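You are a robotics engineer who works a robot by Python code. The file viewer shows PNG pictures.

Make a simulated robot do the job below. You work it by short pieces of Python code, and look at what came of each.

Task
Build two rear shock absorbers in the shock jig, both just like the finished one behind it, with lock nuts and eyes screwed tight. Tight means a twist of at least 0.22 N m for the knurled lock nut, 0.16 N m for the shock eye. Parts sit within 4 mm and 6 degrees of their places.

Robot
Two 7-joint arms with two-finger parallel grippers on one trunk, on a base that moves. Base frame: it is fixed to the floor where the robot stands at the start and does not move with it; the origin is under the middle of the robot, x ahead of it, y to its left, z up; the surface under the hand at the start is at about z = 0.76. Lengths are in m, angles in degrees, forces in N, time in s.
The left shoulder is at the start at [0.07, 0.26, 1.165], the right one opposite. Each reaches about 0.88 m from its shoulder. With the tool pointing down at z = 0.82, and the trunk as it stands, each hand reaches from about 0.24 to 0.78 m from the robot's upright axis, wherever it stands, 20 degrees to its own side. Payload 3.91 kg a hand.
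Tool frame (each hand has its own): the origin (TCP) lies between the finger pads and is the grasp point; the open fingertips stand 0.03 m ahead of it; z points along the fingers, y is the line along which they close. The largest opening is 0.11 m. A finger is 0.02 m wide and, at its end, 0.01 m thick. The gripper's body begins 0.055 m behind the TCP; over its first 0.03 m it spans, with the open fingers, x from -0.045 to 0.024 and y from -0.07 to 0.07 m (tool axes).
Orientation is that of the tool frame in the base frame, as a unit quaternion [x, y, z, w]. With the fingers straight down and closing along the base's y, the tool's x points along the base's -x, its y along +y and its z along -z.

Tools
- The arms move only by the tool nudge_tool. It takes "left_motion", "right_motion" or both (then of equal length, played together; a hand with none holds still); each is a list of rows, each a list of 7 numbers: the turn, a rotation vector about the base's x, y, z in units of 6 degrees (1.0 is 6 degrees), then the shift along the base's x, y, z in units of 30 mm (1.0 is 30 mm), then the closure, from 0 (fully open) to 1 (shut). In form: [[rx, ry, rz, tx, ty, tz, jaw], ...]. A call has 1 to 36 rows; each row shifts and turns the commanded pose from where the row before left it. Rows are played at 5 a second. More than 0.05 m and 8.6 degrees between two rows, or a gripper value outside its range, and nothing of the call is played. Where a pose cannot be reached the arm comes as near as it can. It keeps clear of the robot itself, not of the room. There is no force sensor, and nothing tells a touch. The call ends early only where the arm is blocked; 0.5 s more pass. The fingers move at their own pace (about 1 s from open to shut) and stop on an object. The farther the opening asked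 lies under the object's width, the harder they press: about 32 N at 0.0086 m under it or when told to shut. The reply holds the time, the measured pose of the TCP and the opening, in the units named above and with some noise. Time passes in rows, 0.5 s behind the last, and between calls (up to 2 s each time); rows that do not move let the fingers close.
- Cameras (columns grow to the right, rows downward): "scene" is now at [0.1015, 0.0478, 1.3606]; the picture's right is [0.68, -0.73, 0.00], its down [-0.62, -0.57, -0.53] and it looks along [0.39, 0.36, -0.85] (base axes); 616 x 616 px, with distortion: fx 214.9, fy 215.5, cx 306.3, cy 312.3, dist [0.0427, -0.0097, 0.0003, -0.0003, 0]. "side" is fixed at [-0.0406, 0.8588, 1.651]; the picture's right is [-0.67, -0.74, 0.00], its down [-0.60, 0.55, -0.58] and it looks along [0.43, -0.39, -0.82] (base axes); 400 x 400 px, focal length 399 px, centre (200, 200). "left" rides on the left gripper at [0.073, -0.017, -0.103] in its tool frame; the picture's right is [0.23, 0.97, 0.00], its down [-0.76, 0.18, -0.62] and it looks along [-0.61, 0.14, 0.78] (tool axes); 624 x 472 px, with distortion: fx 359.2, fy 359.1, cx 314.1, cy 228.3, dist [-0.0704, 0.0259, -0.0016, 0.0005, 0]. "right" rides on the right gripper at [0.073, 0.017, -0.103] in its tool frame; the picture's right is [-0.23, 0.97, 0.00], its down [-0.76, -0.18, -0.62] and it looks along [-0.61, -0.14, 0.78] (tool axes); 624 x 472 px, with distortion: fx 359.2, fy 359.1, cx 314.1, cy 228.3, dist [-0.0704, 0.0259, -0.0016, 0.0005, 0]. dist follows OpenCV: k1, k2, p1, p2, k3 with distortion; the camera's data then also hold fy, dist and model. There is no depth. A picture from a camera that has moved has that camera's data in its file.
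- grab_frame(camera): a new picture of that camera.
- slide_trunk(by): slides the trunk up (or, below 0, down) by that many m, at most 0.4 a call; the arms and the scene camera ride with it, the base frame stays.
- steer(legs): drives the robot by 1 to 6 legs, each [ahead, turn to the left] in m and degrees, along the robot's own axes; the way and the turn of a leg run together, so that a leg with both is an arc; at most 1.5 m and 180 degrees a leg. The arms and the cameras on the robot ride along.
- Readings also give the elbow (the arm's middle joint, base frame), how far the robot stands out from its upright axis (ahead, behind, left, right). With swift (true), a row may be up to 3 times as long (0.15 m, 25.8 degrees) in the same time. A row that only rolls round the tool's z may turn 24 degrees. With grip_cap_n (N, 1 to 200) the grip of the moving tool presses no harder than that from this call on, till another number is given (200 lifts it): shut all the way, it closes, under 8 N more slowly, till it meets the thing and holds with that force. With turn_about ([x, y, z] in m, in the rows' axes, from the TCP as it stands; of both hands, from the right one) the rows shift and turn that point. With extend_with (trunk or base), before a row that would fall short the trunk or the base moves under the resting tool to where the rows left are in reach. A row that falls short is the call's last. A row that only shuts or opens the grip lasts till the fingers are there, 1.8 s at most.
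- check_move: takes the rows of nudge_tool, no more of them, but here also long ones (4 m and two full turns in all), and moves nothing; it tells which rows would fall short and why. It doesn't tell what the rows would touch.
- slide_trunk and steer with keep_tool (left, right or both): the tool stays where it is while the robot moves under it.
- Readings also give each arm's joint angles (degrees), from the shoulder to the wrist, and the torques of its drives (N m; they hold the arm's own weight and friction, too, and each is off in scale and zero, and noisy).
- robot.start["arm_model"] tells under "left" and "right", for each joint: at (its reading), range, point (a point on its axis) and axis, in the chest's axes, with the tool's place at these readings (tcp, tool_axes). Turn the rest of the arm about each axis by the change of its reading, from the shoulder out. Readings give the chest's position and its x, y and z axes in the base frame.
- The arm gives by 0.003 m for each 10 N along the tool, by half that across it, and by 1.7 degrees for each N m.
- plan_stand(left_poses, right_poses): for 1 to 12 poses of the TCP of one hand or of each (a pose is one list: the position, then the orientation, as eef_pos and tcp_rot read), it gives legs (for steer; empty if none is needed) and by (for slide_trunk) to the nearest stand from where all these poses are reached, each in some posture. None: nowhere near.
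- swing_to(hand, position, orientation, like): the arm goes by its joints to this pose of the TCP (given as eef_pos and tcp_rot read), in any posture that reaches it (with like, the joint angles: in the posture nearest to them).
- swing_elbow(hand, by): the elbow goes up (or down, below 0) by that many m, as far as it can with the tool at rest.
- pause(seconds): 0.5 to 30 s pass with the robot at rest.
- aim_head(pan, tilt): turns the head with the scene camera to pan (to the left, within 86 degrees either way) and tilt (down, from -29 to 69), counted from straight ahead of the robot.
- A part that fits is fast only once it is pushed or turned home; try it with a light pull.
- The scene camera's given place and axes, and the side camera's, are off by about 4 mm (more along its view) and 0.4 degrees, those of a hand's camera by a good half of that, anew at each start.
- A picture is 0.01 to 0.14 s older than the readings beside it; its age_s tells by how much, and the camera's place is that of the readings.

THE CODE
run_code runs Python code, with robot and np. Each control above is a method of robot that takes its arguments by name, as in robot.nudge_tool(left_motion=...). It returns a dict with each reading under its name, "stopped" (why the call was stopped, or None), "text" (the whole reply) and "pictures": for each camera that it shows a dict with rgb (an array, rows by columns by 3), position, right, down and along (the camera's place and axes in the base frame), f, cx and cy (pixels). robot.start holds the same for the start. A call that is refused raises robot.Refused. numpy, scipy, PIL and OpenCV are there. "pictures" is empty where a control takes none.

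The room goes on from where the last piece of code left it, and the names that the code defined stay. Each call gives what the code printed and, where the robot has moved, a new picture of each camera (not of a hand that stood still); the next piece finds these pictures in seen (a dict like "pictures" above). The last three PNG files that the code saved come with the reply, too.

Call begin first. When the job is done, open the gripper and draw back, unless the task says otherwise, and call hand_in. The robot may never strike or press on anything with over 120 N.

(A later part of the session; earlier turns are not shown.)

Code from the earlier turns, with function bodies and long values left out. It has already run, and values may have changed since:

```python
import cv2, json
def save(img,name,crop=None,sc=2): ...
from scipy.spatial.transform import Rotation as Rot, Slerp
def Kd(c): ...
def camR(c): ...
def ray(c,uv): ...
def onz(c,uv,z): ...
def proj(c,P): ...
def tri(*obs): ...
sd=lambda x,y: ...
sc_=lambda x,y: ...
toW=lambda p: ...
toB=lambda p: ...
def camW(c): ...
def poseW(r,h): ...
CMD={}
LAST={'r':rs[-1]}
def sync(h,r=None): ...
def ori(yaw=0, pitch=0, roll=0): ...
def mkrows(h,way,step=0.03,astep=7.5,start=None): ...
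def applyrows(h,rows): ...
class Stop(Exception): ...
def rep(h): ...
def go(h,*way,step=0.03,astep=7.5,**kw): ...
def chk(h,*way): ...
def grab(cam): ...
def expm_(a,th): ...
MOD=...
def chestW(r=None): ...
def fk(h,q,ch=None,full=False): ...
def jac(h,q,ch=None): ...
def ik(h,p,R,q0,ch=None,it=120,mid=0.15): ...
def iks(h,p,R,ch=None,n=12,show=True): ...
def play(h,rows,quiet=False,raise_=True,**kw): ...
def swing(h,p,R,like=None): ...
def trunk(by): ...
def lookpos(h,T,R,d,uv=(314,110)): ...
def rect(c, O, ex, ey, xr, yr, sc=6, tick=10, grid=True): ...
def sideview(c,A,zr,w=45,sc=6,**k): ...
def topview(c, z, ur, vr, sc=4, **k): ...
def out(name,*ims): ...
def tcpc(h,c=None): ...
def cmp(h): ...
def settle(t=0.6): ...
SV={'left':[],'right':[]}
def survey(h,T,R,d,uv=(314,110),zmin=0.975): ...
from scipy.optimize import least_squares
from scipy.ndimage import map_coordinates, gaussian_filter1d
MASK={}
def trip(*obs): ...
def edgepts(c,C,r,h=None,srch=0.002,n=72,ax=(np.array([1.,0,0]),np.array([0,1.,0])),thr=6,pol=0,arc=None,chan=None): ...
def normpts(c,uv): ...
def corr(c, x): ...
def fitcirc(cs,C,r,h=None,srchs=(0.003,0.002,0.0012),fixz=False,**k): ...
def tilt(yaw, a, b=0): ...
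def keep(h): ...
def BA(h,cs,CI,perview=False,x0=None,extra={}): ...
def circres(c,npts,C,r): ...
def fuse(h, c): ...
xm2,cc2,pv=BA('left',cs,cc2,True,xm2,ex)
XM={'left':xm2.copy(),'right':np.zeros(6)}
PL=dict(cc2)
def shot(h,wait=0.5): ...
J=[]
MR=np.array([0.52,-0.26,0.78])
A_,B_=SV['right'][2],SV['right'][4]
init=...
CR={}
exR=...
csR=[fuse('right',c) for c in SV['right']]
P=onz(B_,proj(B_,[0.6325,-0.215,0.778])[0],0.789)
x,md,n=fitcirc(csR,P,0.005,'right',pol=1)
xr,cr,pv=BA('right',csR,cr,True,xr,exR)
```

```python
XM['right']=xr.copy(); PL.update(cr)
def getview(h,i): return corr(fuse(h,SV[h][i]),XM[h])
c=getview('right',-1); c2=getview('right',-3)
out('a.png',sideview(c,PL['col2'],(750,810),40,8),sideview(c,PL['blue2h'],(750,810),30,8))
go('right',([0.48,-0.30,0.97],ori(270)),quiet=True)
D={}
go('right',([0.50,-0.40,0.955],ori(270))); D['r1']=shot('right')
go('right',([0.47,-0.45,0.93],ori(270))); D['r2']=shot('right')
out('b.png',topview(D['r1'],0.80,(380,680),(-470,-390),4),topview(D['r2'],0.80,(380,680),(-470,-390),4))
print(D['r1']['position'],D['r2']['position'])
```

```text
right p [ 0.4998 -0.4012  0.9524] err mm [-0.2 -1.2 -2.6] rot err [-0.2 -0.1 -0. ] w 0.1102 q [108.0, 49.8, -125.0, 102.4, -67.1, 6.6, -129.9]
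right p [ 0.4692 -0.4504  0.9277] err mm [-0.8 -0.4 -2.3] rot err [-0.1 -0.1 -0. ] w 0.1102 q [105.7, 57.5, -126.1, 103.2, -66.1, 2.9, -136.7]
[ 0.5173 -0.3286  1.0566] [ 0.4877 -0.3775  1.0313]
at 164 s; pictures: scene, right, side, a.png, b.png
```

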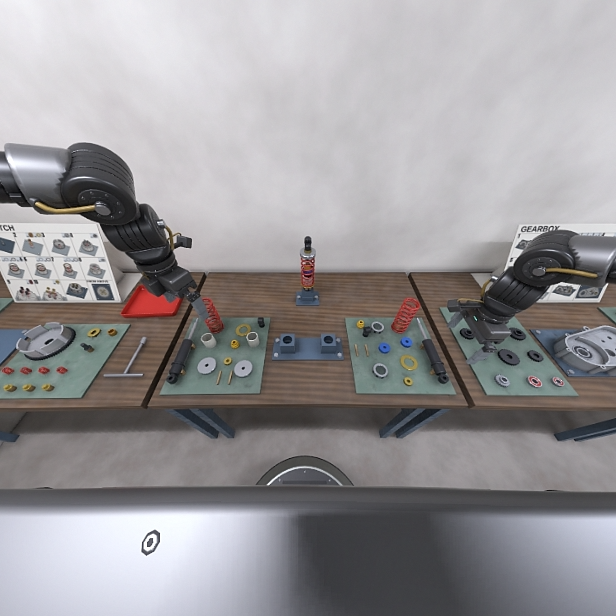

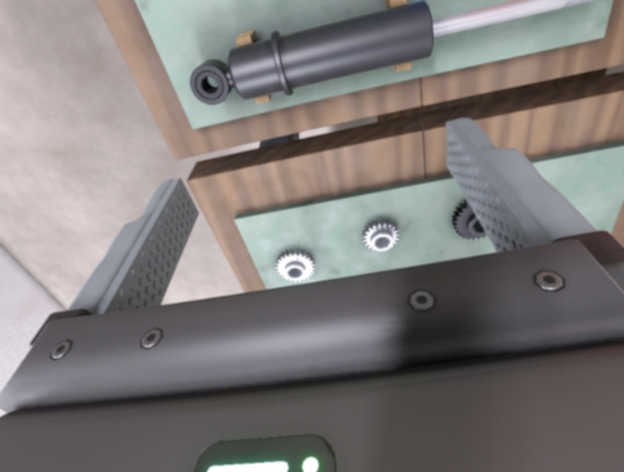

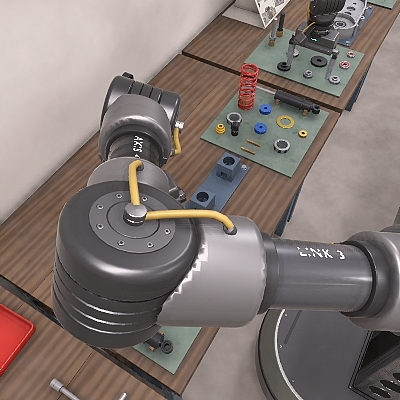

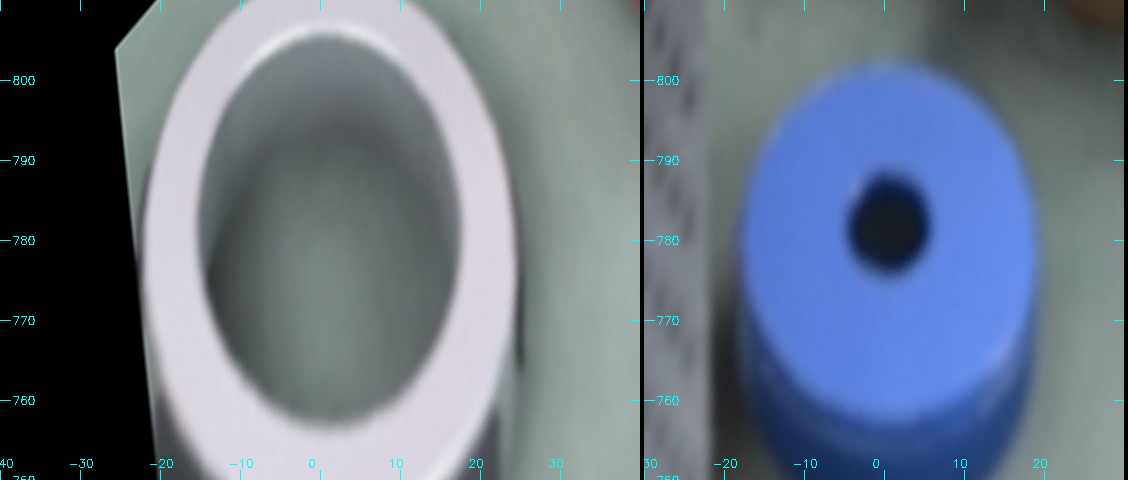

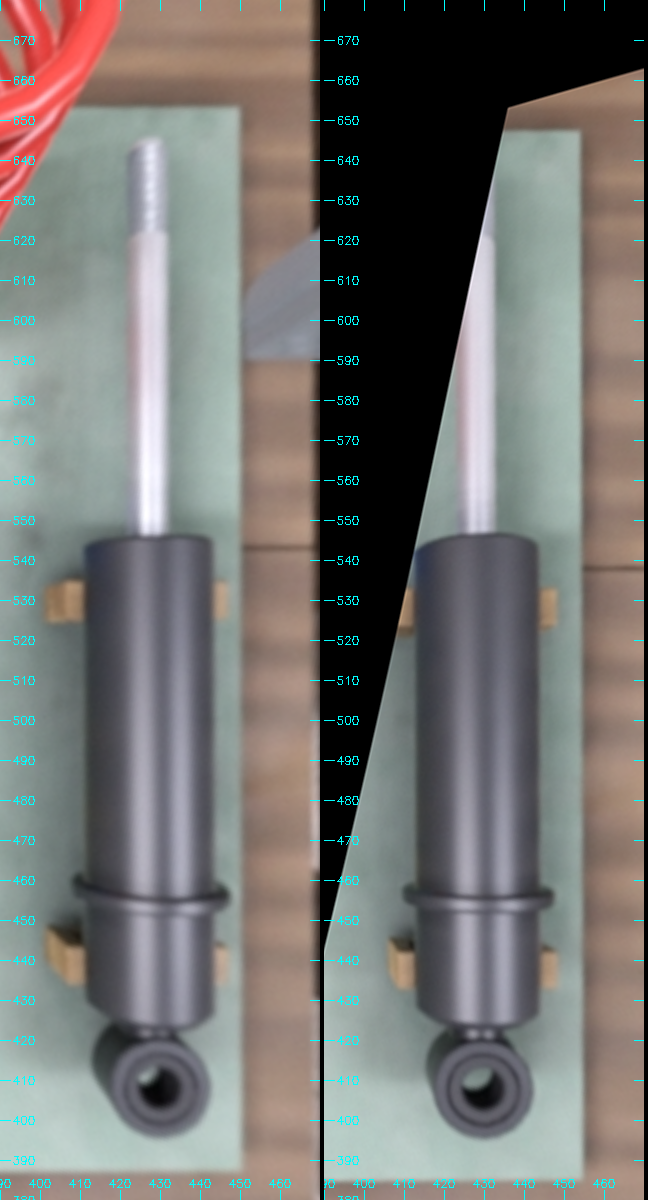

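```python
def lineedges(c,A,B,r,h,srch=0.004,n=16,thr=5):
    # silhouette edge pixels of a cylinder A-B
    img=np.asarray(c['rgb']).astype('f4'); A=np.array(A,float);B=np.array(B,float); ax=(B-A)/np.linalg.norm(B-A); res=[]
    for t in np.linspace(0,1,n):
        P=A+(B-A)*t; v=P-c['position']; s_=np.cross(ax,v); s_/=np.linalg.norm(s_)
        for sg in(1,-1):
            u=proj(c,P+sg*np.linspace(r-srch,r+srch,33)[:,None]*s_)
            if u.min()<2 or u[:,0].max()>img.shape[1]-3 or u[:,1].max()>img.shape[0]-3: continue
            if h and MASK[h][u[:,1].astype(int),u[:,0].astype(int)].any(): continue
            pr=np.array([map_coordinates(img[...,k],[u[:,1],u[:,0]],order=1) for k in range(3)]); ds=np.linalg.norm(u[1]-u[0])
            gm=np.linalg.norm(gaussian_filter1d(pr,max(0.7/ds,0.8),axis=1,order=1,mode='nearest')/ds,axis=0); k=int(np.argmax(gm))
            if k in(0,32) or gm[k]<thr: continue
            den=gm[k-1]-2*gm[k]+gm[k+1]; f=0.5*(gm[k-1]-gm[k+1])/den if den<0 else 0
            res.append(np.r_[u[k]+f*(u[k+1]-u[k-1])/2,sg])
    return np.array(res).reshape(-1,3)
def fitcyl(cs,A,B,r,srchs=(0.005,0.003,0.002),fixdir=False,fixr=False,n=16,usemask=True,prior=30):
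    A=np.array(A,float);B=np.array(B,float); ax=(B-A)/np.linalg.norm(B-A); e1=np.cross(ax,[0.3,0.5,0.81]); e1/=np.linalg.norm(e1); e2=np.cross(ax,e1); x=np.r_[0,0,0,0,r]
    AB=lambda x:(A+(x[0]-x[2])*e1+(x[1]-x[3])*e2,B+(x[0]+x[2])*e1+(x[1]+x[3])*e2)
    for sr in srchs:
        E=[(c,lineedges(c,*AB(x),x[4],c.get('h') if usemask else None,sr,n)) for c in cs]; E=[(c,normpts(c,e[:,:2])@camR(c).T,e[:,2]) for c,e in E if len(e)>3]
        def f(x):
            a,b=AB(x); d=(b-a)/np.linalg.norm(b-a); o=[x[:2]*prior,x[2:4]*(1e5 if fixdir else prior),[(x[4]-r)*(1e5 if fixr else 1)]]
            for c,v,sg in E:
                nn=np.cross(d,v); nn/=np.linalg.norm(nn,axis=1)[:,None]; o.append(((nn@(c['position']-a))*sg-x[4])*1e3)
            return np.concatenate(o)
        o=least_squares(f,x,loss='soft_l1',f_scale=0.2,x_scale=1e-3); x=o.x
    return *AB(x),round(x[4],5),round(float(np.median(np.abs(o.fun))),3),len(o.fun)
allR=[dict(getview('right',i),h='right') for i in range(len(SV['right']))]+[D['r1'],D['r2']]
allL=[dict(getview('left',i),h='left') for i in range(len(SV['left']))]
dR=fitcyl(allR,[0.465,-0.4296,0.794],[0.52,-0.4296,0.794],0.0155); print(dR)
print(fitcyl(allR,[0.555,-0.4296,0.794],[0.62,-0.4296,0.794],0.005,srchs=(0.003,0.002)))
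dL=fitcyl(allL,[0.465,0.409,0.794],[0.52,0.409,0.794],0.0155); print(dL)
print(fitcyl(allL,[0.555,0.409,0.794],[0.62,0.409,0.794],0.005,srchs=(0.003,0.002)))
for th in(0,-15):
    print('pick',th); iks('right',[0.51,-0.4296,0.80],ori(0,th,180),n=6)
    print('place'); iks('right',[0.531,-0.08,0.8875],ori(0,90+th,180),n=8)
```

```text
(array([ 0.465 , -0.4303,  0.7909]), array([ 0.52  , -0.4301,  0.7908]), np.float64(0.01563), 0.377, 296)
(array([ 0.555 , -0.4309,  0.7918]), array([ 0.62  , -0.4307,  0.7931]), np.float64(0.00328), 0.322, 239)
(array([0.465 , 0.4109, 0.7912]), array([0.52  , 0.4112, 0.7912]), np.float64(0.01544), 0.509, 330)
(array([0.555 , 0.4083, 0.7971]), array([0.62  , 0.4088, 0.796 ]), np.float64(0.0034), 0.222, 235)
pick 0
   [ 73.  50. -98.  81. -67.  -8. -60.] margin 17 elbow [ 0.32 -0.53  1.16]
   [ 81.  -8. 115.  82.  63.  -5.  15.] margin 15 elbow [ 0.44 -0.23  1.18]
place
   [ -8. -13. -22. 102.  20.  -3. 162.] margin 10 elbow [ 0.04 -0.16  0.88]
pick -15
   [ 81.  -3. 118.  65.  67.  17.  25.] margin 17 elbow [ 0.44 -0.27  1.17]
place
   [ -4. -10. -31. 108.  36. -26. 159.] margin 13 elbow [ 0.07 -0.17  0.87]
   [  69.   12. -115.  107.  -53. -104.  -13.] margin 11 elbow [ 0.41 -0.31  1.1 ]
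at 164 s; pictures: none, as the robot has not moved
```

```python
RQ=Rot.from_euler('y',-90,degrees=True)
for du in(0,-0.08,-0.15):
  for zc in(1.05,1.15,1.25):
    ch=(np.array([du,0,zc]),np.eye(3))
    for th,lean in((0,0),(0,20),(-10,15)):
        Rp=Rot.from_euler('x',lean,degrees=True)*ori(0,th,180); Rq=RQ*Rp
        q1,e1,m1=ik('right',np.array([0.51,-0.43,0.80]),Rp,[73,50,-98,81,-67,-8,-60],ch,80)
        q2,e2,m2=ik('right',np.array([0.531,-0.08,0.8875]),Rq,[60,20,-100,100,-20,-70,-60],ch,80)
        print(du,zc,th,lean,'|',np.round(q1),round(e1,3),round(m1),'|',np.round(q2),round(e2,3),round(m2),np.round(fk('right',q2,ch,True)[2][3],2))
```

```text
0 1.05 0 0 | [ 109.   53. -119.   98.  -75.   10.  -46.] 0.0 9 | [  74.   19.  -96.  127.  -43. -115.  -44.] 0.008 0 [ 0.42 -0.36  0.95]
0 1.05 0 20 | [ 103.   61. -110.   91.  -71.   23.  -58.] 0.0 13 | [  93.   17. -117.  131.  -66. -105.   -2.] 0.0 10 [ 0.44 -0.35  1.05]
0 1.05 -10 15 | [ 108.   51. -122.   83.  -75.   31.  -61.] 0.0 9 | [ 79.  27. -93. 133. -51. -93. -39.] 0.0 11 [ 0.42 -0.4   0.98]
0 1.15 0 0 | [  91.   53. -110.   92.  -71.   -0.  -51.] 0.0 13 | [  75.   13. -116.  116.  -45. -115.  -22.] 0.02 0 [ 0.43 -0.32  1.04]
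0 1.15 0 20 | [  84.   59. -101.   85.  -65.   16.  -64.] 0.0 19 | [  86.    8. -133.  118.  -67. -113.   14.] 0.0 2 [ 0.45 -0.29  1.1 ]
0 1.15 -10 15 | [  91.   50. -113.   77.  -70.   23.  -65.] 0.0 14 | [  84.   14. -121.  122.  -63. -101.   -1.] 0.0 14 [ 0.44 -0.32  1.1 ]
0 1.25 0 0 | [  73.   50. -100.   81.  -66.   -7.  -59.] 0.0 18 | [  69.    5. -128.   99.  -49. -115.   -4.] 0.01 0 [ 0.42 -0.27  1.09]
0 1.25 0 20 | [ 68.  54. -93.  73. -59.  13. -72.] 0.0 25 | [  76.   -1. -146.  100.  -68. -115.   29.] 0.001 0 [ 0.43 -0.23  1.13]
0 1.25 -10 15 | [  75.   46. -106.   63.  -66.   20.  -72.] 0.0 18 | [  78.    1. -139.  106.  -67. -104.   21.] 0.0 8 [ 0.44 -0.25  1.15]
-0.08 1.05 0 0 | [ 106.   41. -120.   75.  -74.   16.  -58.] 0.0 10 | [  86.   17. -105.  113.  -47. -102.  -29.] 0.0 13 [ 0.36 -0.34  1.01]
-0.08 1.05 0 20 | [ 102.   47. -115.   66.  -70.   33.  -67.] 0.0 14 | [ 109.   -4. -146.  115.  -72.  -93.   42.] 0.0 1 [ 0.35 -0.21  1.15]
-0.08 1.05 -10 15 | [ 104.   34. -132.   54.  -74.   46.  -74.] 0.0 10 | [ 116.    5. -147.  119.   -3.  -78.  -27.] 0.027 0 [ 0.34 -0.28  1.19]
-0.08 1.15 0 0 | [  90.   41. -111.   68.  -71.    8.  -62.] 0.0 13 | [  82.    8. -121.  101.  -53. -104.   -6.] 0.0 11 [ 0.36 -0.29  1.08]
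-0.08 1.15 0 20 | [  86.   45. -107.   59.  -66.   27.  -72.] 0.0 18 | [  92.   -5. -147.  101.  -83. -102.   50.] 0.005 0 [ 0.37 -0.21  1.13]
-0.08 1.15 -10 15 | [  90.   33. -125.   45.  -71.   41.  -77.] 0.0 13 | [ 103.  -11. -147.  109.  -57.  -83.   35.] 0.068 0 [ 0.35 -0.17  1.21]
-0.08 1.25 0 0 | [  75.   37. -101.   54.  -66.    2.  -71.] 0.0 18 | [  75.   -2. -136.   84.  -56. -101.   12.] 0.0 11 [ 0.35 -0.23  1.13]
-0.08 1.25 0 20 | [  73.   38. -104.   42.  -61.   28.  -81.] 0.0 23 | [  78.  -14. -147.   81.  -84.  -99.   67.] 0.117 0 [ 0.34 -0.15  1.15]
-0.08 1.25 -10 15 | [  77.   25. -135.   29.  -56.   52.  -74.] 0.0 12 | [  46.   23.  -98.   93.   55.  -41. -137.] 0.0 29 [ 0.24 -0.38  0.99]
-0.15 1.05 0 0 | [ 100.   26. -125.   42.  -75.   29.  -74.] 0.0 9 | [  99.    9. -125.  100.  -35.  -87.  -20.] 0.0 22 [ 0.3  -0.3   1.09]
-0.15 1.05 0 20 | [  99.   28. -137.   36.  -62.   58.  -73.] 0.0 10 | [  68.   29.  -96.  102.   39.  -46. -124.] 0.0 42 [ 0.24 -0.42  0.92]
-0.15 1.05 -10 15 | [ 100.   20. -147.   32.  -44.   79.  -58.] 0.133 0 | [  74.   29.  -96.  105.   19.  -60. -106.] 0.0 39 [ 0.25 -0.42  0.95]
-0.15 1.15 0 0 | [  87.   24. -120.   31.  -70.   25.  -77.] 0.0 14 | [  92.    0. -140.   90.  -31.  -88.   -9.] 0.0 7 [ 0.3  -0.24  1.14]
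-0.15 1.15 0 20 | [  87.   26. -136.   28.  -51.   58.  -69.] 0.0 11 | [  57.   26.  -96.   91.   45.  -34. -127.] 0.0 39 [ 0.21 -0.4   0.95]
-0.15 1.15 -10 15 | [  86.   19. -147.   20.  -29.   79.  -48.] 0.112 0 | [  63.   26.  -99.   95.   37.  -51. -120.] 0.0 47 [ 0.23 -0.4   0.98]
-0.15 1.25 0 0 | [  77.   16. -144.   21.  -46.   44.  -61.] 0.0 3 | [  80.   -4. -147.   75.   11.  -86.  -36.] 0.058 0 [ 0.29 -0.22  1.16]
-0.15 1.25 0 20 | [  70.   21. -147.   10.   -7.   70.  -34.] 0.029 0 | [  47.   20.  -96.   73.   48.  -21. -124.] 0.0 36 [ 0.19 -0.36  1.  ]
-0.15 1.25 -10 15 | [  69.   17. -147.    2.   -1.   82.  -25.] 0.118 0 | [  52.   21.  -99.   80.   42.  -38. -121.] 0.0 42 [ 0.2  -0.37  1.02]
at 164 s; pictures: none, as the robot has not moved
```

```python
def tcp(h):
    pc,Rc=tcpc(h); p,R=poseW(LAST['r'],h); return 0.5*(pc+p),Rc
def jw(w): return float(np.clip(1-w/0.11,0,1))
def grip(h,j,cap=None,quiet=False):
    kw={} if cap is None else {'grip_cap_n':cap}
    r=play(h,[[0,0,0,0,0,0,j]],quiet=True,**kw)
    if not quiet: print(h,'width',r[h+'_grip_width'])
    return r[h+'_grip_width']
def fine(h,p,R=None,n=2,tol=0.0005,axes=(1,1,1),quiet=False):
    p=np.array(p,float)
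    for i in range(n+1):
        settle(0.5); pm,Rm=tcp(h); e=(p-pm)*np.array(axes); er=(R*Rm.inv()).as_rotvec() if R is not None else np.zeros(3)
        if (np.abs(e).max()<tol and np.degrees(np.abs(er).max())<0.3) or i==n: break
        go(h,(CMD[h][0]+0.8*e,Rot.from_rotvec(0.8*er)*CMD[h][1]),quiet=True)
    if not quiet: print(h,'fine: at',pm,'left mm',np.round(e*1e3,1),np.round(np.degrees(er),2),'q',LAST['r'][h+'_joint angles'])
    return pm,Rm
def rel(h,d,**k): return go(h,(CMD[h][0]+np.array(d,float),),**k)
go('right',([0.48,-0.43,1.06],ori(200)),quiet=True)
go('left',([0.50,0.27,1.13],ori(180)),quiet=True)
trunk(1.15-LAST['r']['chest position'][2])
RpR=Rot.from_euler('x',15,degrees=True)*ori(0,-10,180)
GR=np.array([0.502,-0.4302,0.791]); pR=GR-RpR.apply([0,0,0.020])
go('right',(pR+[0,0,0.06]-RpR.apply([0,0,0.03]),RpR,jw(0.048)))
go('right',(pR-RpR.apply([0,0,0.035]),RpR))
fine('right',pR-RpR.apply([0,0,0.035]),RpR)
```

```text
[-0.0993, 0.2513, 1.1506] None
right p [ 0.5102 -0.4445  0.899 ] err mm [-0.5 -1.5  0.4] rot err [-0.   0.4  0.3] w 0.048 q [110.0, 49.5, -128.5, 80.2, -71.7, 34.4, -63.4]
right p [ 0.5113 -0.4469  0.8414] err mm [-0.2 -2.7 -1.9] rot err [-0.   0.3  0.3] w 0.048 q [102.5, 49.0, -127.9, 77.8, -66.0, 31.6, -63.6]
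right fine: at [ 0.5114 -0.4445  0.8429] left mm [0.1 0.3 0.4] [ 0.08 -0.15  0.33] q [102.7, 49.4, -127.5, 78.5, -66.1, 31.2, -62.6]
at 174 s; pictures: scene, right, left, side
```

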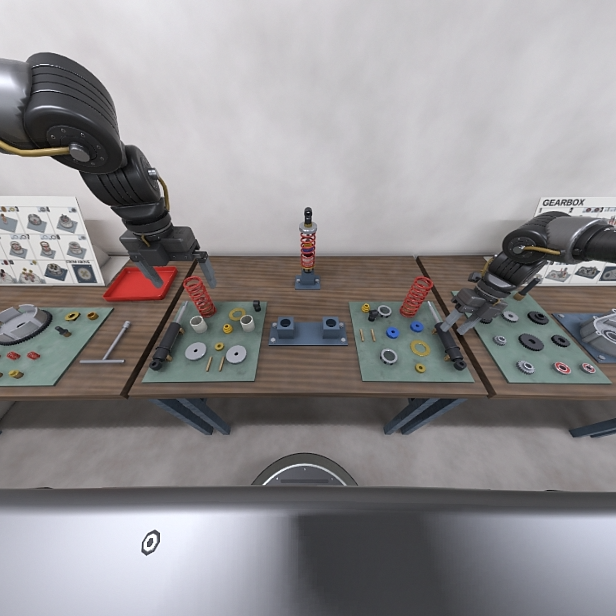

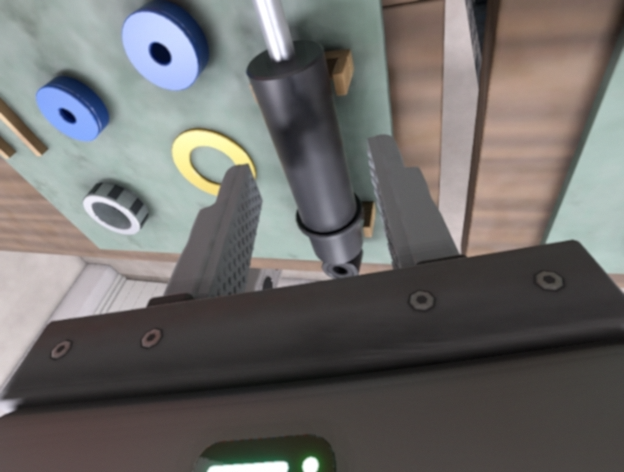

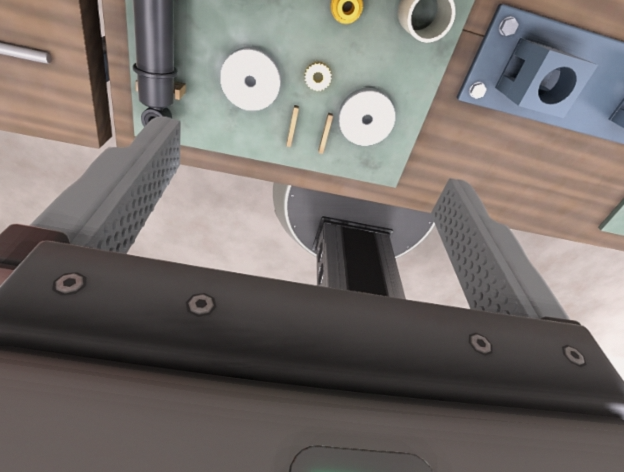

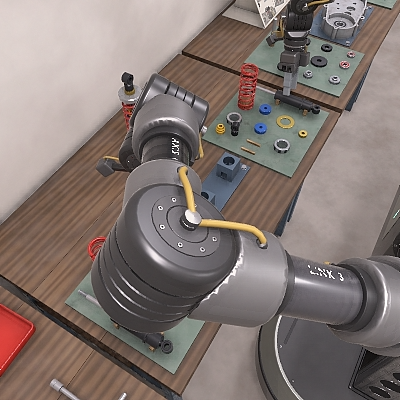

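```python
def draw(c,lines,sc=2,crop=None):
    im=cv2.resize(np.asarray(c['rgb']),None,fx=sc,fy=sc,interpolation=cv2.INTER_CUBIC).copy()
    for i,L in enumerate(lines):
        uv=(proj(c,L)+0.5)*sc-0.5; cv2.polylines(im,[np.round(uv*16).astype('i4')],False,[(0,255,0),(255,0,255),(0,255,255),(255,128,0)][i%4],1,cv2.LINE_AA,4)
    return im if crop is None else im[crop[1]*sc:crop[3]*sc,crop[0]*sc:crop[2]*sc]
def circ(C,r,ax=([1,0,0],[0,1,0])):
    t=np.linspace(0,2*np.pi,60); return np.array(C[:3])+r*(np.cos(t)[:,None]*np.array(ax[0])+np.sin(t)[:,None]*np.array(ax[1]))
def pads(c):
    p,R=c['tcp']; return [p+R.apply([[-0.01,sg*c['w']/2,-0.02],[-0.01,sg*c['w']/2,0.03],[0.01,sg*c['w']/2,0.03],[0.01,sg*c['w']/2,-0.02]]) for sg in(1,-1)]
c=shot('right',0); yz=([0,1,0],[0,0,1])
out('a.png',draw(c,[circ([0.546,-0.4302,0.791],0.0155,yz),circ([0.456,-0.4302,0.791],0.0185,yz)]+pads(c),3,(150,0,500,330)))
go('right',(pR+(CMD['right'][0]-(pR-RpR.apply([0,0,0.035]))),),step=0.012); fine('right',pR,RpR)
grip('right',1.0); settle(); print(tcp('right')[0]-pR)
```

```text
right p [ 0.5048 -0.4358  0.8105] err mm [ 0.4 -2.3 -1.5] rot err [-0.1  0.1 -0.3] w 0.048 q [98.2, 49.6, -126.2, 79.5, -62.4, 28.4, -60.9]
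right fine: at [ 0.5051 -0.4344  0.809 ] left mm [ 0.4 -0.9  1.1] [ 0.22 -0.    0.11] q [98.3, 49.5, -126.2, 79.8, -62.6, 28.1, -60.8]
right width 0.0314
[-0.0017  0.0004 -0.0008]
at 179 s; pictures: scene, right, side, a.png
```

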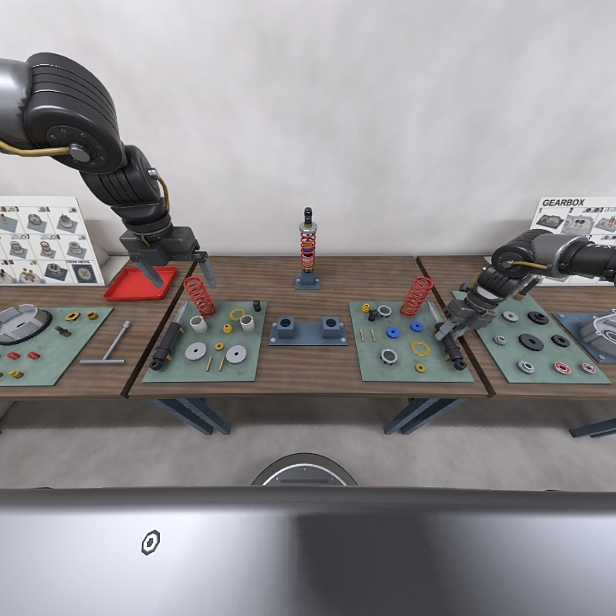

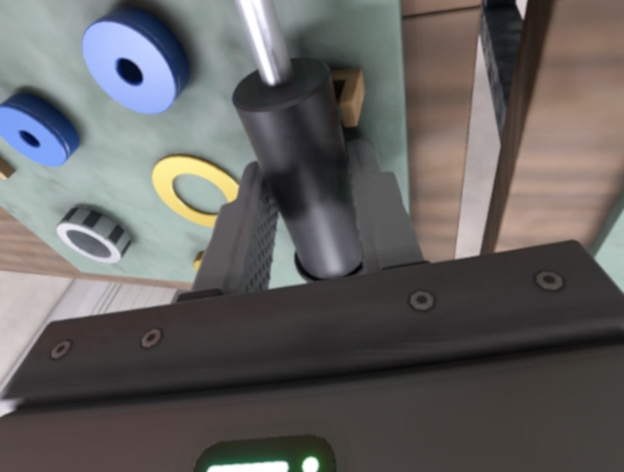

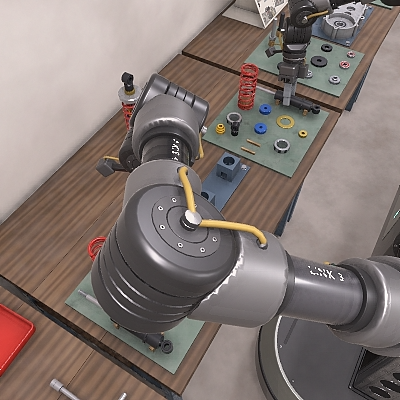

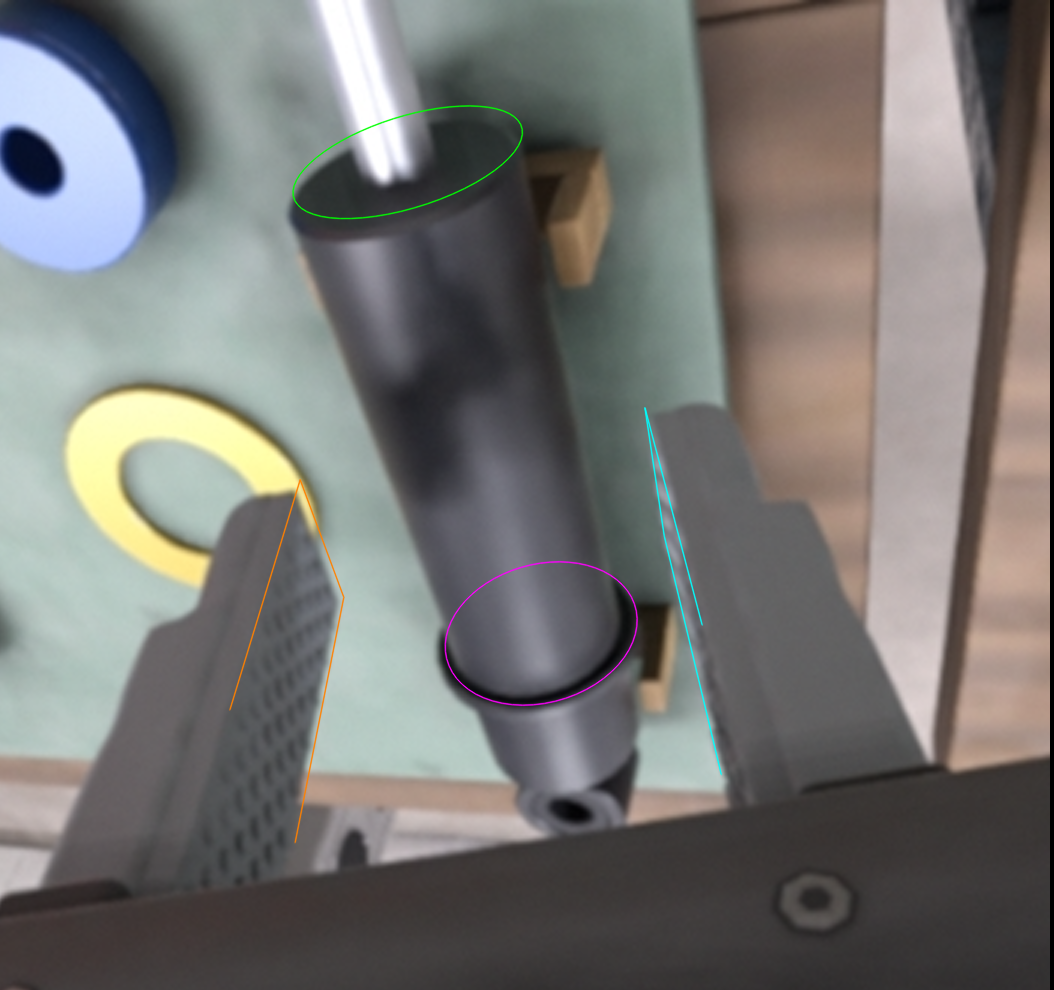

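```python
pg,Rg=tcp('right'); HELD={'right':dict(o=Rg.inv().apply(GR-pg),a=Rg.inv().apply([1,0,0]),e=Rg.inv().apply([0,0,1]))}; print(HELD)
rel('right',[0,0,0.03],step=0.008,quiet=True); rel('right',[0,0,0.16])
RqR=RQ*Rg
go('right',([0.50,-0.25,1.02],Rot.from_euler('y',-40,degrees=True)*Rg),(np.array([0.531,-0.08,0.97])-RqR.apply(HELD['right']['o']),RqR),step=0.02,astep=5)
print(toW(LAST['r']['right_elbow']))
```

```text
{'right': {'o': array([0.0015, 0.0001, 0.0189]), 'a': array([ 0.9849,  0.0016, -0.1729]), 'e': array([-0.1667, -0.2569, -0.9519])}}
right p [ 0.5039 -0.4351  1.0003] err mm [ 0.2 -1.9 -0.9] rot err [-0.1  0.1 -0.2] w 0.0314 q [125.0, 47.6, -133.4, 84.0, -78.1, 41.9, -62.0]
STOPPED None [('right hand out of reach, approached as far as the arm can', 'row 17 (row 17: joint 3, 4 at its end (1 is at the shoulder); short by 0.006 m and 2.0 degrees)')]
right p [ 0.5092 -0.1379  0.9886] err mm [ -3.6 -53.2  16.8] rot err [-0.  16.8 -0.2] w 0.0314 q [124.6, -3.4, -146.8, 142.1, -62.7, -71.9, 45.7]
Traceback (most recent call last):
  File "code32", line 5, in <module>
    go('right',([0.50,-0.25,1.02],Rot.from_euler('y',-40,degrees=True)*Rg),(np.array([0.531,-0.08,0.97])-RqR.apply(HELD['right']['o']),RqR),step=0.02,astep=5)
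    ~~^^^^^^^^^^^^^^^^^^^^^^^^^^^^^^^^^^^^^^^^^^^^^^^^^^^^^^^^^^^^^^^^^^^^^^^^^^^^^^^^^^^^^^^^^^^^^^^^^^^^^^^^^^^^^^^^^^^^^^^^^^^^^^^^^^^^^^^^^^^^^^^^^^^^^^^^
  File "code7", line 40, in go
    rows,p,R,j=mkrows(h,way,step,astep); return play(h,rows,**kw)
                                                ~~~~^^^^^^^^^^^^^
  File "code9", line 10, in play
    if raise_: raise Stop(r['stopped'])
               ^^^^^^^^^^^^^^^^^^^^^^^^
Stop: None
at 187 s; pictures: scene, right, side
```

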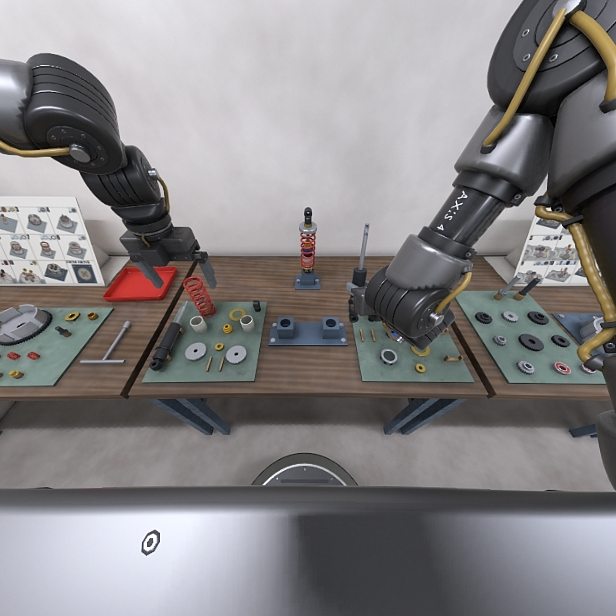

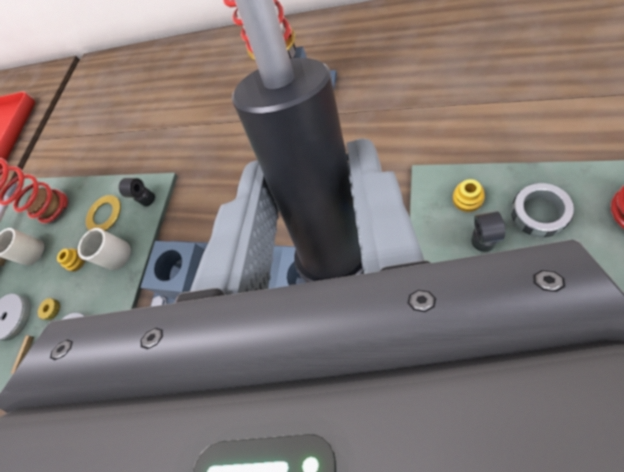

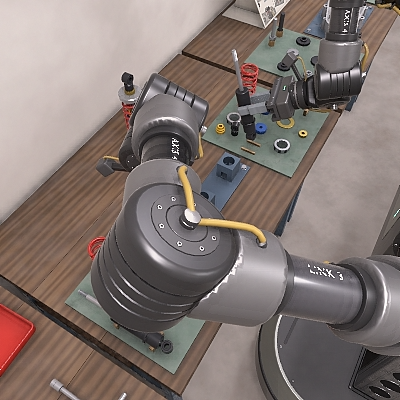

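```python
def elbow(h,by):
    r=robot.swing_elbow(hand=h,by=by); LAST['r']=r; print(h,'elbow',toW(r[h+'_elbow']),r[h+'_joint angles'],r['stopped'])
print(toW(LAST['r']['right_elbow']),LAST['r']['chest position'])
elbow('right',-0.12)
pH=np.array([0.531,-0.08,0.965])-RqR.apply(HELD['right']['o'])
chk('right',(pH,RqR),(pH-[0,0,0.085],RqR))
```

```text
[ 0.39   -0.2204  1.342 ] [-0.0984, 0.2509, 1.1495]
right elbow [ 0.3989 -0.2032  1.3241] [121.9, -6.1, -145.6, 143.3, -78.9, -72.2, 62.3] None
right hand would fall short: row 1, 2 (row 1: joint 3, 4 at its end (1 is at the shoulder); short by 0.056 m and 16.0 degrees; another posture of the arm reaches the last pose; with extend_with the robot looks for a place from which the rows are in reach)
at 188 s; pictures: scene, side
```

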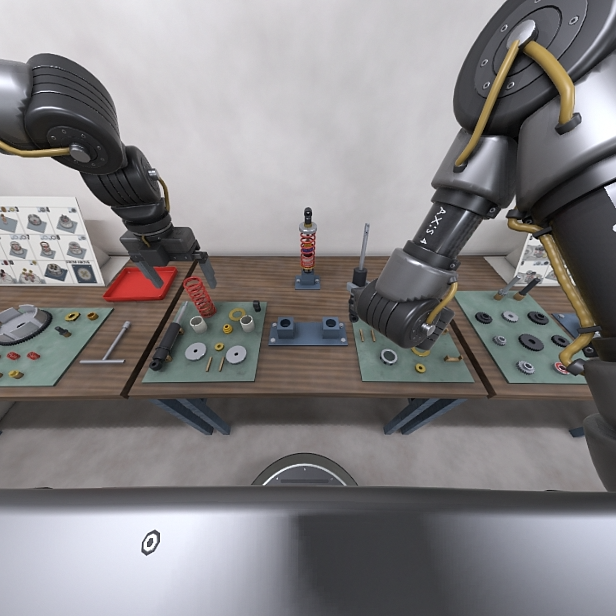

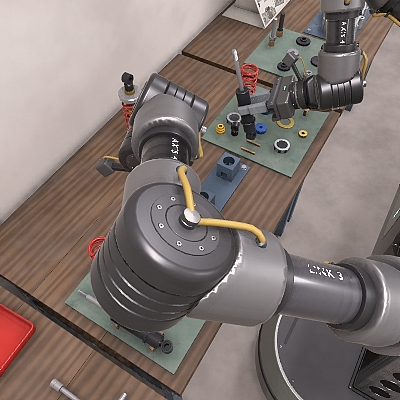

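```python
def selfm(h,p,R,q0,ch=None,step=4,N=45,lim=False):
    # walk along the self-motion both ways without joint limits
    m=MOD[h]; Rm=R.as_matrix(); ch=ch or chestW()
    def prj(q):
        for k in range(25):
            pp,RR,P,A=fk(h,q,ch,True); J=np.vstack([np.cross(A,pp-P).T,A.T*0.3]); e=np.r_[p-pp,0.3*Rot.from_matrix(Rm@RR.T).as_rotvec()]
            if np.linalg.norm(e)<1e-5: break
            dq=J.T@np.linalg.solve(J@J.T+1e-6*np.eye(6),e); n=np.abs(dq).max(); q=q+np.degrees(dq*min(1,0.3/n))
        return q,J,P[3]
    q0,J,el=prj(np.array(q0,float)); n0=np.linalg.svd(J)[2][-1]; n0*=np.sign(n0[2]); res=[]
    for sg in(-1,1):
        q=q0.copy(); n=sg*n0; o=[]
        for i in range(N):
            q,J,el_=prj(q+step*n); n2=np.linalg.svd(J)[2][-1]; n=n2*np.sign(n2@n); o.append((q.copy(),el_))
        res+= (o[::-1]+[(q0,el)]) if sg<0 else o
    return [(q,el,float(np.min(np.minimum(q-m['rng'][:,0],m['rng'][:,1]-q)))) for q,el in res]
def showsm(L,k=3):
    for q,el,mg in L[::k]:
        if mg>-12: print('  ',np.round(q),np.round(el,2),round(mg))
q=LAST['r']['right_joint angles']
print('now'); showsm(selfm('right',*CMD['right'],q,step=6))
print('hover'); showsm(selfm('right',pH,RqR,[84,14,-121,122,-63,-101,-1],step=6))
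print('in'); showsm(selfm('right',pH-[0,0,0.085],RqR,[84,14,-121,122,-63,-101,-1],step=6))
```

```text
now
   [ 131.   -5. -158.  141.  -25.  -72.   18.] [ 0.37 -0.22  1.38] -11
   [ 129.   -4. -153.  141.  -39.  -72.   28.] [ 0.38 -0.22  1.37] -6
   [ 127.   -4. -150.  142.  -53.  -72.   39.] [ 0.39 -0.22  1.36] -3
   [ 124.   -5. -147.  142.  -66.  -72.   50.] [ 0.39 -0.21  1.34] 0
   [ 122.   -6. -145.  143.  -80.  -71.   62.] [ 0.4  -0.21  1.32] 1
   [ 119.   -7. -143.  144.  -92.  -71.   74.] [ 0.41 -0.2   1.31] -8
hover
   [ 114.   -3. -156.  135.    8.  -99.  -28.] [ 0.42 -0.23  1.28] -9
   [ 110.    5. -147.  135.   -4.  -99.  -29.] [ 0.43 -0.28  1.25] 0
   [ 104.   12. -136.  135.  -16.  -99.  -31.] [ 0.44 -0.32  1.22] 9
   [  98.   18. -126.  135.  -27.  -98.  -32.] [ 0.44 -0.35  1.18] 9
   [  90.   22. -114.  135.  -38.  -98.  -33.] [ 0.43 -0.38  1.14] 9
   [  82.   25. -103.  135.  -49.  -98.  -34.] [ 0.42 -0.39  1.09] 9
   [ 73.  26. -91. 135. -59. -98. -35.] [ 0.41 -0.4   1.05] 9
   [ 65.  26. -79. 135. -69. -97. -36.] [ 0.39 -0.4   1.01] 9
   [ 57.  24. -67. 135. -80. -97. -37.] [ 0.37 -0.39  0.96] 4
   [ 49.  20. -56. 136. -91. -96. -37.] [ 0.36 -0.37  0.93] -7
in
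   [ 101.   -5. -157.  126.   -8. -103.  -15.] [ 0.44 -0.22  1.19] -10
   [  97.    1. -148.  126.  -22. -103.  -13.] [ 0.45 -0.25  1.17] -1
   [  93.    7. -139.  125.  -35. -103.  -10.] [ 0.45 -0.29  1.15] 8
   [  88.   11. -130.  125.  -49. -104.   -8.] [ 0.44 -0.31  1.11] 11
   [  81.   15. -120.  125.  -62. -105.   -5.] [ 0.43 -0.33  1.08] 10
   [  74.   18. -110.  124.  -74. -106.   -4.] [ 0.42 -0.35  1.04] 9
   [  67.   19.  -99.  124.  -86. -107.   -2.] [ 0.4  -0.36  1.  ] -2
at 188 s; pictures: none, as the robot has not moved
```

```python
qa=np.array(LAST['r']['right_joint angles']); pH2=pH+[0,0,0.015]
qb,e,m=ik('right',pH2,RqR,[104,12,-136,135,-16,-99,-31],mid=0); print(qb,e,m)
Hd=HELD['right']
for t in np.linspace(0,1,6):
    p,R=fk('right',qa+(qb-qa)*t); print(p,'eye end',p+R@(Hd['o']-0.105*Hd['a']),'rod end',p+R@(Hd['o']+0.145*Hd['a']))
```

```text
[ 105.2955   14.3948 -134.4752  136.0975  -13.3498  -97.5038  -35.555 ] 2.8061276759898334e-16 7.902542500345305
[ 0.5079 -0.1397  0.9887] eye end [ 0.4946 -0.1351  0.8812] rod end [ 0.5667 -0.1348  1.1205]
[ 0.4962 -0.1155  0.9655] eye end [ 0.4819 -0.1095  0.8582] rod end [ 0.5551 -0.1084  1.0973]
[ 0.4901 -0.093   0.9574] eye end [ 0.4806 -0.0843  0.8497] rod end [ 0.5421 -0.0869  1.092 ]
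[ 0.4914 -0.0779  0.9607] eye end [ 0.4906 -0.0671  0.8528] rod end [ 0.5321 -0.0744  1.0992]
[ 0.4996 -0.0745  0.9706] eye end [ 0.5093 -0.0643  0.8631] rod end [ 0.5278 -0.0723  1.1122]
[ 0.5128 -0.0847  0.9818] eye end [ 0.531 -0.08   0.875] rod end [ 0.531 -0.08   1.125]
at 188 s; pictures: none, as the robot has not moved
```

```python
trunk(0.05)
swing('right',pH2+[0,0,0.05],RqR,qb)
print(toW(LAST['r']['right_elbow']))
go('right',(pH2,RqR)); print(toW(LAST['r']['right_elbow']),LAST['r']['chest position'])
chk('right',(pH-[0,0,0.085],RqR))
```

```text
[-0.0989, 0.2513, 1.2001] None
Traceback (most recent call last):
  File "code36", line 3, in <module>
    swing('right',pH2+[0,0,0.05],RqR,qb)
    ~~~~~^^^^^^^^^^^^^^^^^^^^^^^^^^^^^^^
  File "code9", line 16, in swing
    r=robot.swing_to(hand=h,position=[float(x) for x in toB(p)],orientation=[float(x) for x in (RW*R).as_quat()],**kw); LAST['r']=r
Refused: it found no way there; nothing moved
at 189 s; pictures: scene, right, left, side
```

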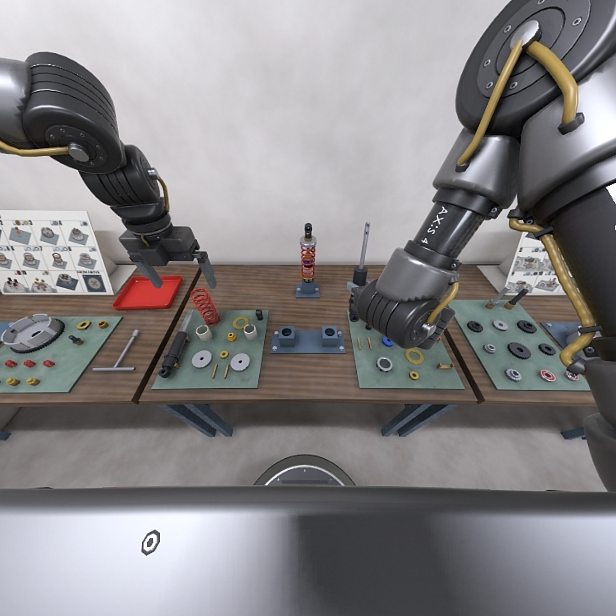

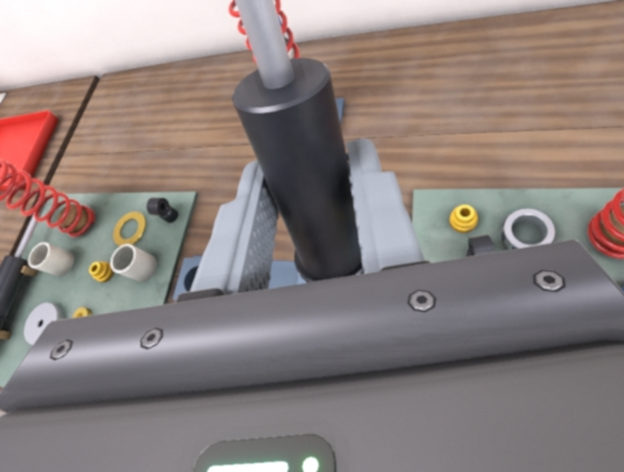

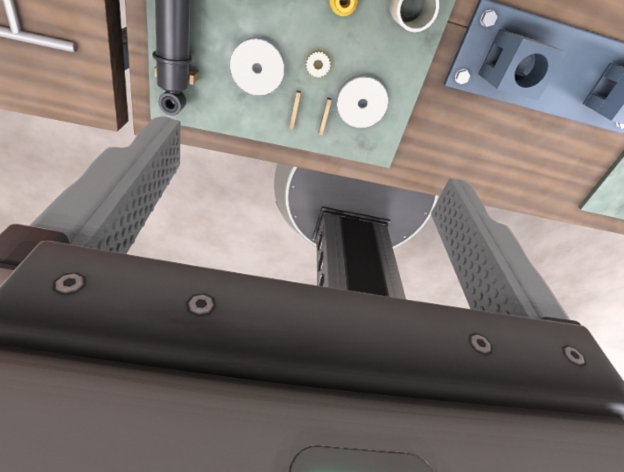

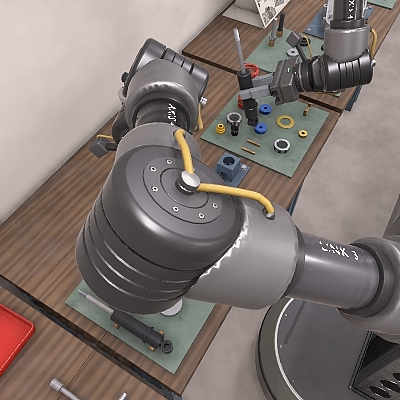

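```python
p,R=CMD['right']; print(p)
chk('right',(p+[0.05,0,-0.04],R))
chk('right',(p+[0.05,0,-0.04],R),(pH2+[0.04,0,0.0],RqR),(pH2,RqR))
chk('right',(p+[0.05,0,-0.04],R),(pH2+[0.04,0,0.0],RqR),(pH2,RqR),(pH-[0,0,0.085],RqR))
```

```text
[ 0.5092 -0.1379  1.0386]
every row is in reach
right hand would fall short: row 2, 3 (row 2: the arm can't take that pose from this posture; short by 0.045 m and 13.0 degrees; another posture of the arm reaches the last pose; with extend_with the robot looks for a place from which the rows are in reach)
right hand would fall short: row 2, 3, 4 (row 2: the arm can't take that pose from this posture; short by 0.045 m and 13.0 degrees; another posture of the arm reaches the last pose; with extend_with the robot looks for a place from which the rows are in reach)
at 189 s; pictures: scene, side
```

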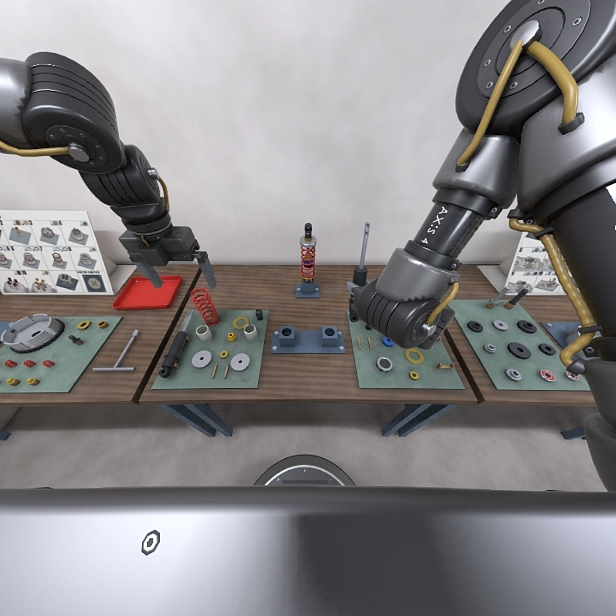

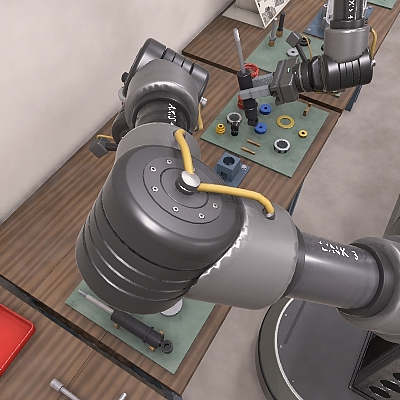

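```python
go('right',(p+[0.05,0.0,-0.02],R),step=0.02)
qa=np.array(LAST['r']['right_joint angles']); pT=pH2+[0.02,0,0.03]
L=selfm('right',pT,RqR,qb,step=6); showsm(L)
qb2=max(L,key=lambda o:min(o[2],12)-0.03*np.abs(o[0]-qa).max())[0]; print(qb2)
for t in np.linspace(0,1,6):
    p_,R_=fk('right',qa+(qb2-qa)*t); print(p_,'eye end',p_+R_@(Hd['o']-0.105*Hd['a']))
```

```text
right p [ 0.5597 -0.1384  1.0186] err mm [ 0.5 -0.5 -0. ] rot err [-0.1 -0.1  0.1] w 0.0314 q [91.3, 35.1, -100.0, 130.4, -55.1, -66.2, -26.0]
   [ 114.   -3. -157.  131.    5.  -95.  -26.] [ 0.43 -0.23  1.33] -10
   [ 110.    5. -147.  131.   -8.  -95.  -25.] [ 0.43 -0.28  1.31] 0
   [ 105.   11. -138.  131.  -21.  -95.  -24.] [ 0.44 -0.31  1.28] 9
   [  99.   16. -128.  131.  -33.  -95.  -23.] [ 0.44 -0.34  1.24] 13
   [  93.   20. -117.  131.  -45.  -95.  -23.] [ 0.43 -0.37  1.2 ] 13
   [  85.   23. -106.  131.  -57.  -95.  -22.] [ 0.43 -0.38  1.16] 13
   [ 77.  24. -95. 131. -68. -96. -22.] [ 0.42 -0.39  1.12] 13
   [ 69.  24. -83. 131. -80. -96. -21.] [ 0.41 -0.38  1.08] 4
   [ 61.  22. -72. 131. -91. -96. -21.] [ 0.39 -0.37  1.04] -7
[  99.3561   16.1794 -127.5529  130.9822  -33.0997  -95.16    -23.4824]
[ 0.5598 -0.139   1.0179] eye end [ 0.5465 -0.1345  0.9104]
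[ 0.5552 -0.1205  1.0152] eye end [ 0.5477 -0.1154  0.9072]
[ 0.5497 -0.1058  1.013 ] eye end [ 0.5482 -0.1004  0.9047]
[ 0.5439 -0.0951  1.0114] eye end [ 0.5486 -0.0896  0.9032]
[ 0.5382 -0.0881  1.0109] eye end [ 0.5494 -0.0828  0.9032]
[ 0.5328 -0.0847  1.0118] eye end [ 0.551 -0.08   0.905]
at 191 s; pictures: scene, right, side
```

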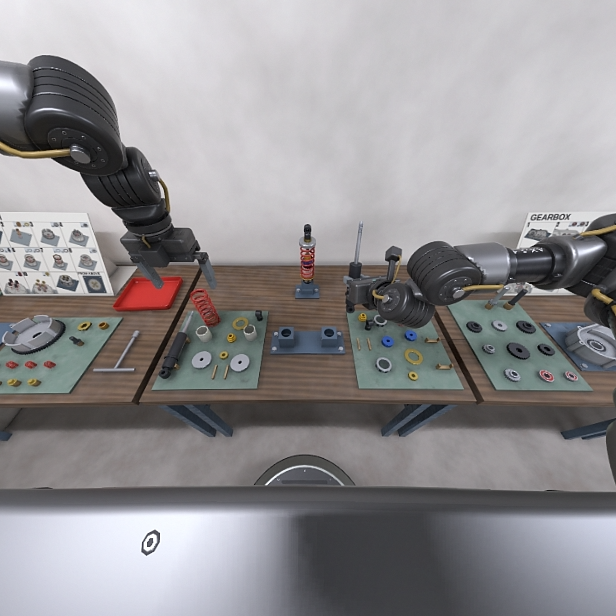

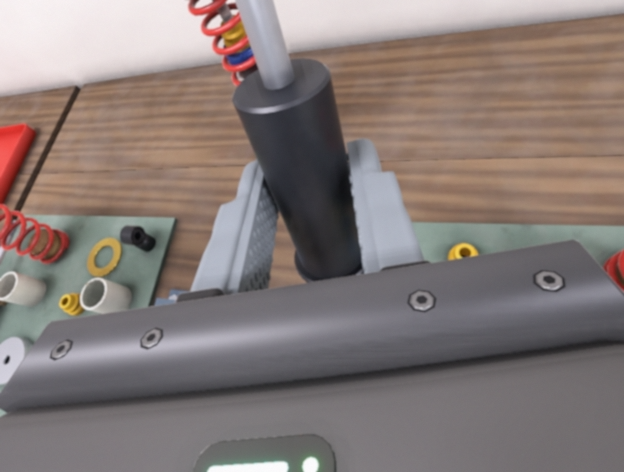

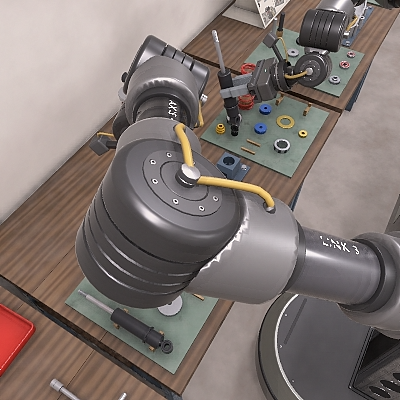

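```python
r=chk('right',(pT,RqR),(pH2,RqR),(pH-[0,0,0.085],RqR))
r=chk('right',(pT+[0.05,0,0],RqR))
r=chk('right',(pT+[0.03,0,0],RqR))
r=chk('right',(pT+[0.08,0,0],RqR),(pH-[-0.1,0,0.085],RqR))
```

```text
right hand would fall short: row 3 (row 3: the arm would meet the robot's body; short by 0.095 m and 0.0 degrees; another posture of the arm reaches the last pose; with extend_with the robot looks for a place from which the rows are in reach)
right hand would fall short: row 1 (row 1: the arm can't take that pose from this posture; short by 0.037 m and 10.0 degrees; another posture of the arm reaches the last pose; with extend_with the robot looks for a place from which the rows are in reach)
every row is in reach
every row is in reach
at 191 s; pictures: scene, side
```

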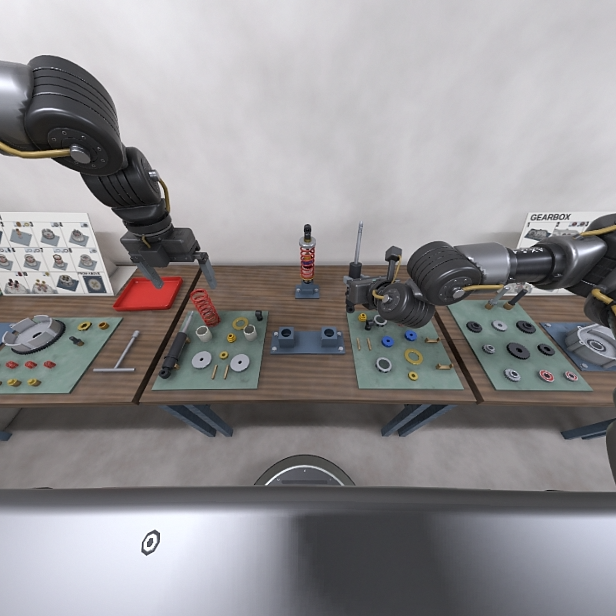

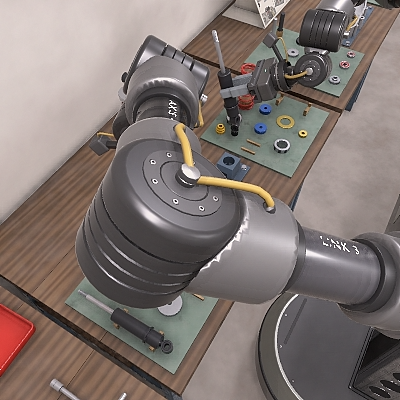

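```python
def drive(d):
    r0=LAST['r']; r=robot.steer(legs=[[d,0]]); LAST['r']=r
    a=r0['robot x, y, heading']; b=r['robot x, y, heading']; print('base',toW([b[0],b[1],0]),b[2],r['stopped'])
    settle(0.5)
    for h in CMD: CMD[h]=list(tcp(h))
pT2=pT+[0.11,0,0]
r=chk('right',([0.62,-0.138,1.02],CMD['right'][1]),(pT2,RqR),(pH-[-0.13,0,0.085],RqR))
go('right',([0.62,-0.138,1.02],CMD['right'][1]),(pT2,RqR),step=0.015,astep=4)
print(toW(LAST['r']['right_elbow']))
drive(-0.13); rep('right')
```

```text
every row is in reach
right p [ 0.644  -0.0857  1.011 ] err mm [ 1.3 -0.9 -0.8] rot err [-0.1 -0.1 -0.1] w 0.0314 q [84.7, 26.1, -122.6, 110.2, 43.5, -65.6, -107.4]
[ 0.4167 -0.4005  1.157 ]
base [-0.1285  0.0086  0.    ] 16.3 None
right p [ 0.5111 -0.084   1.0098] err mm [-0.6 -0.1 -0.4] rot err [0.  0.  0.1] w 0.0314 q [84.7, 26.2, -122.5, 110.2, 43.3, -65.5, -107.3]
at 196 s; pictures: scene, right, left, side
```

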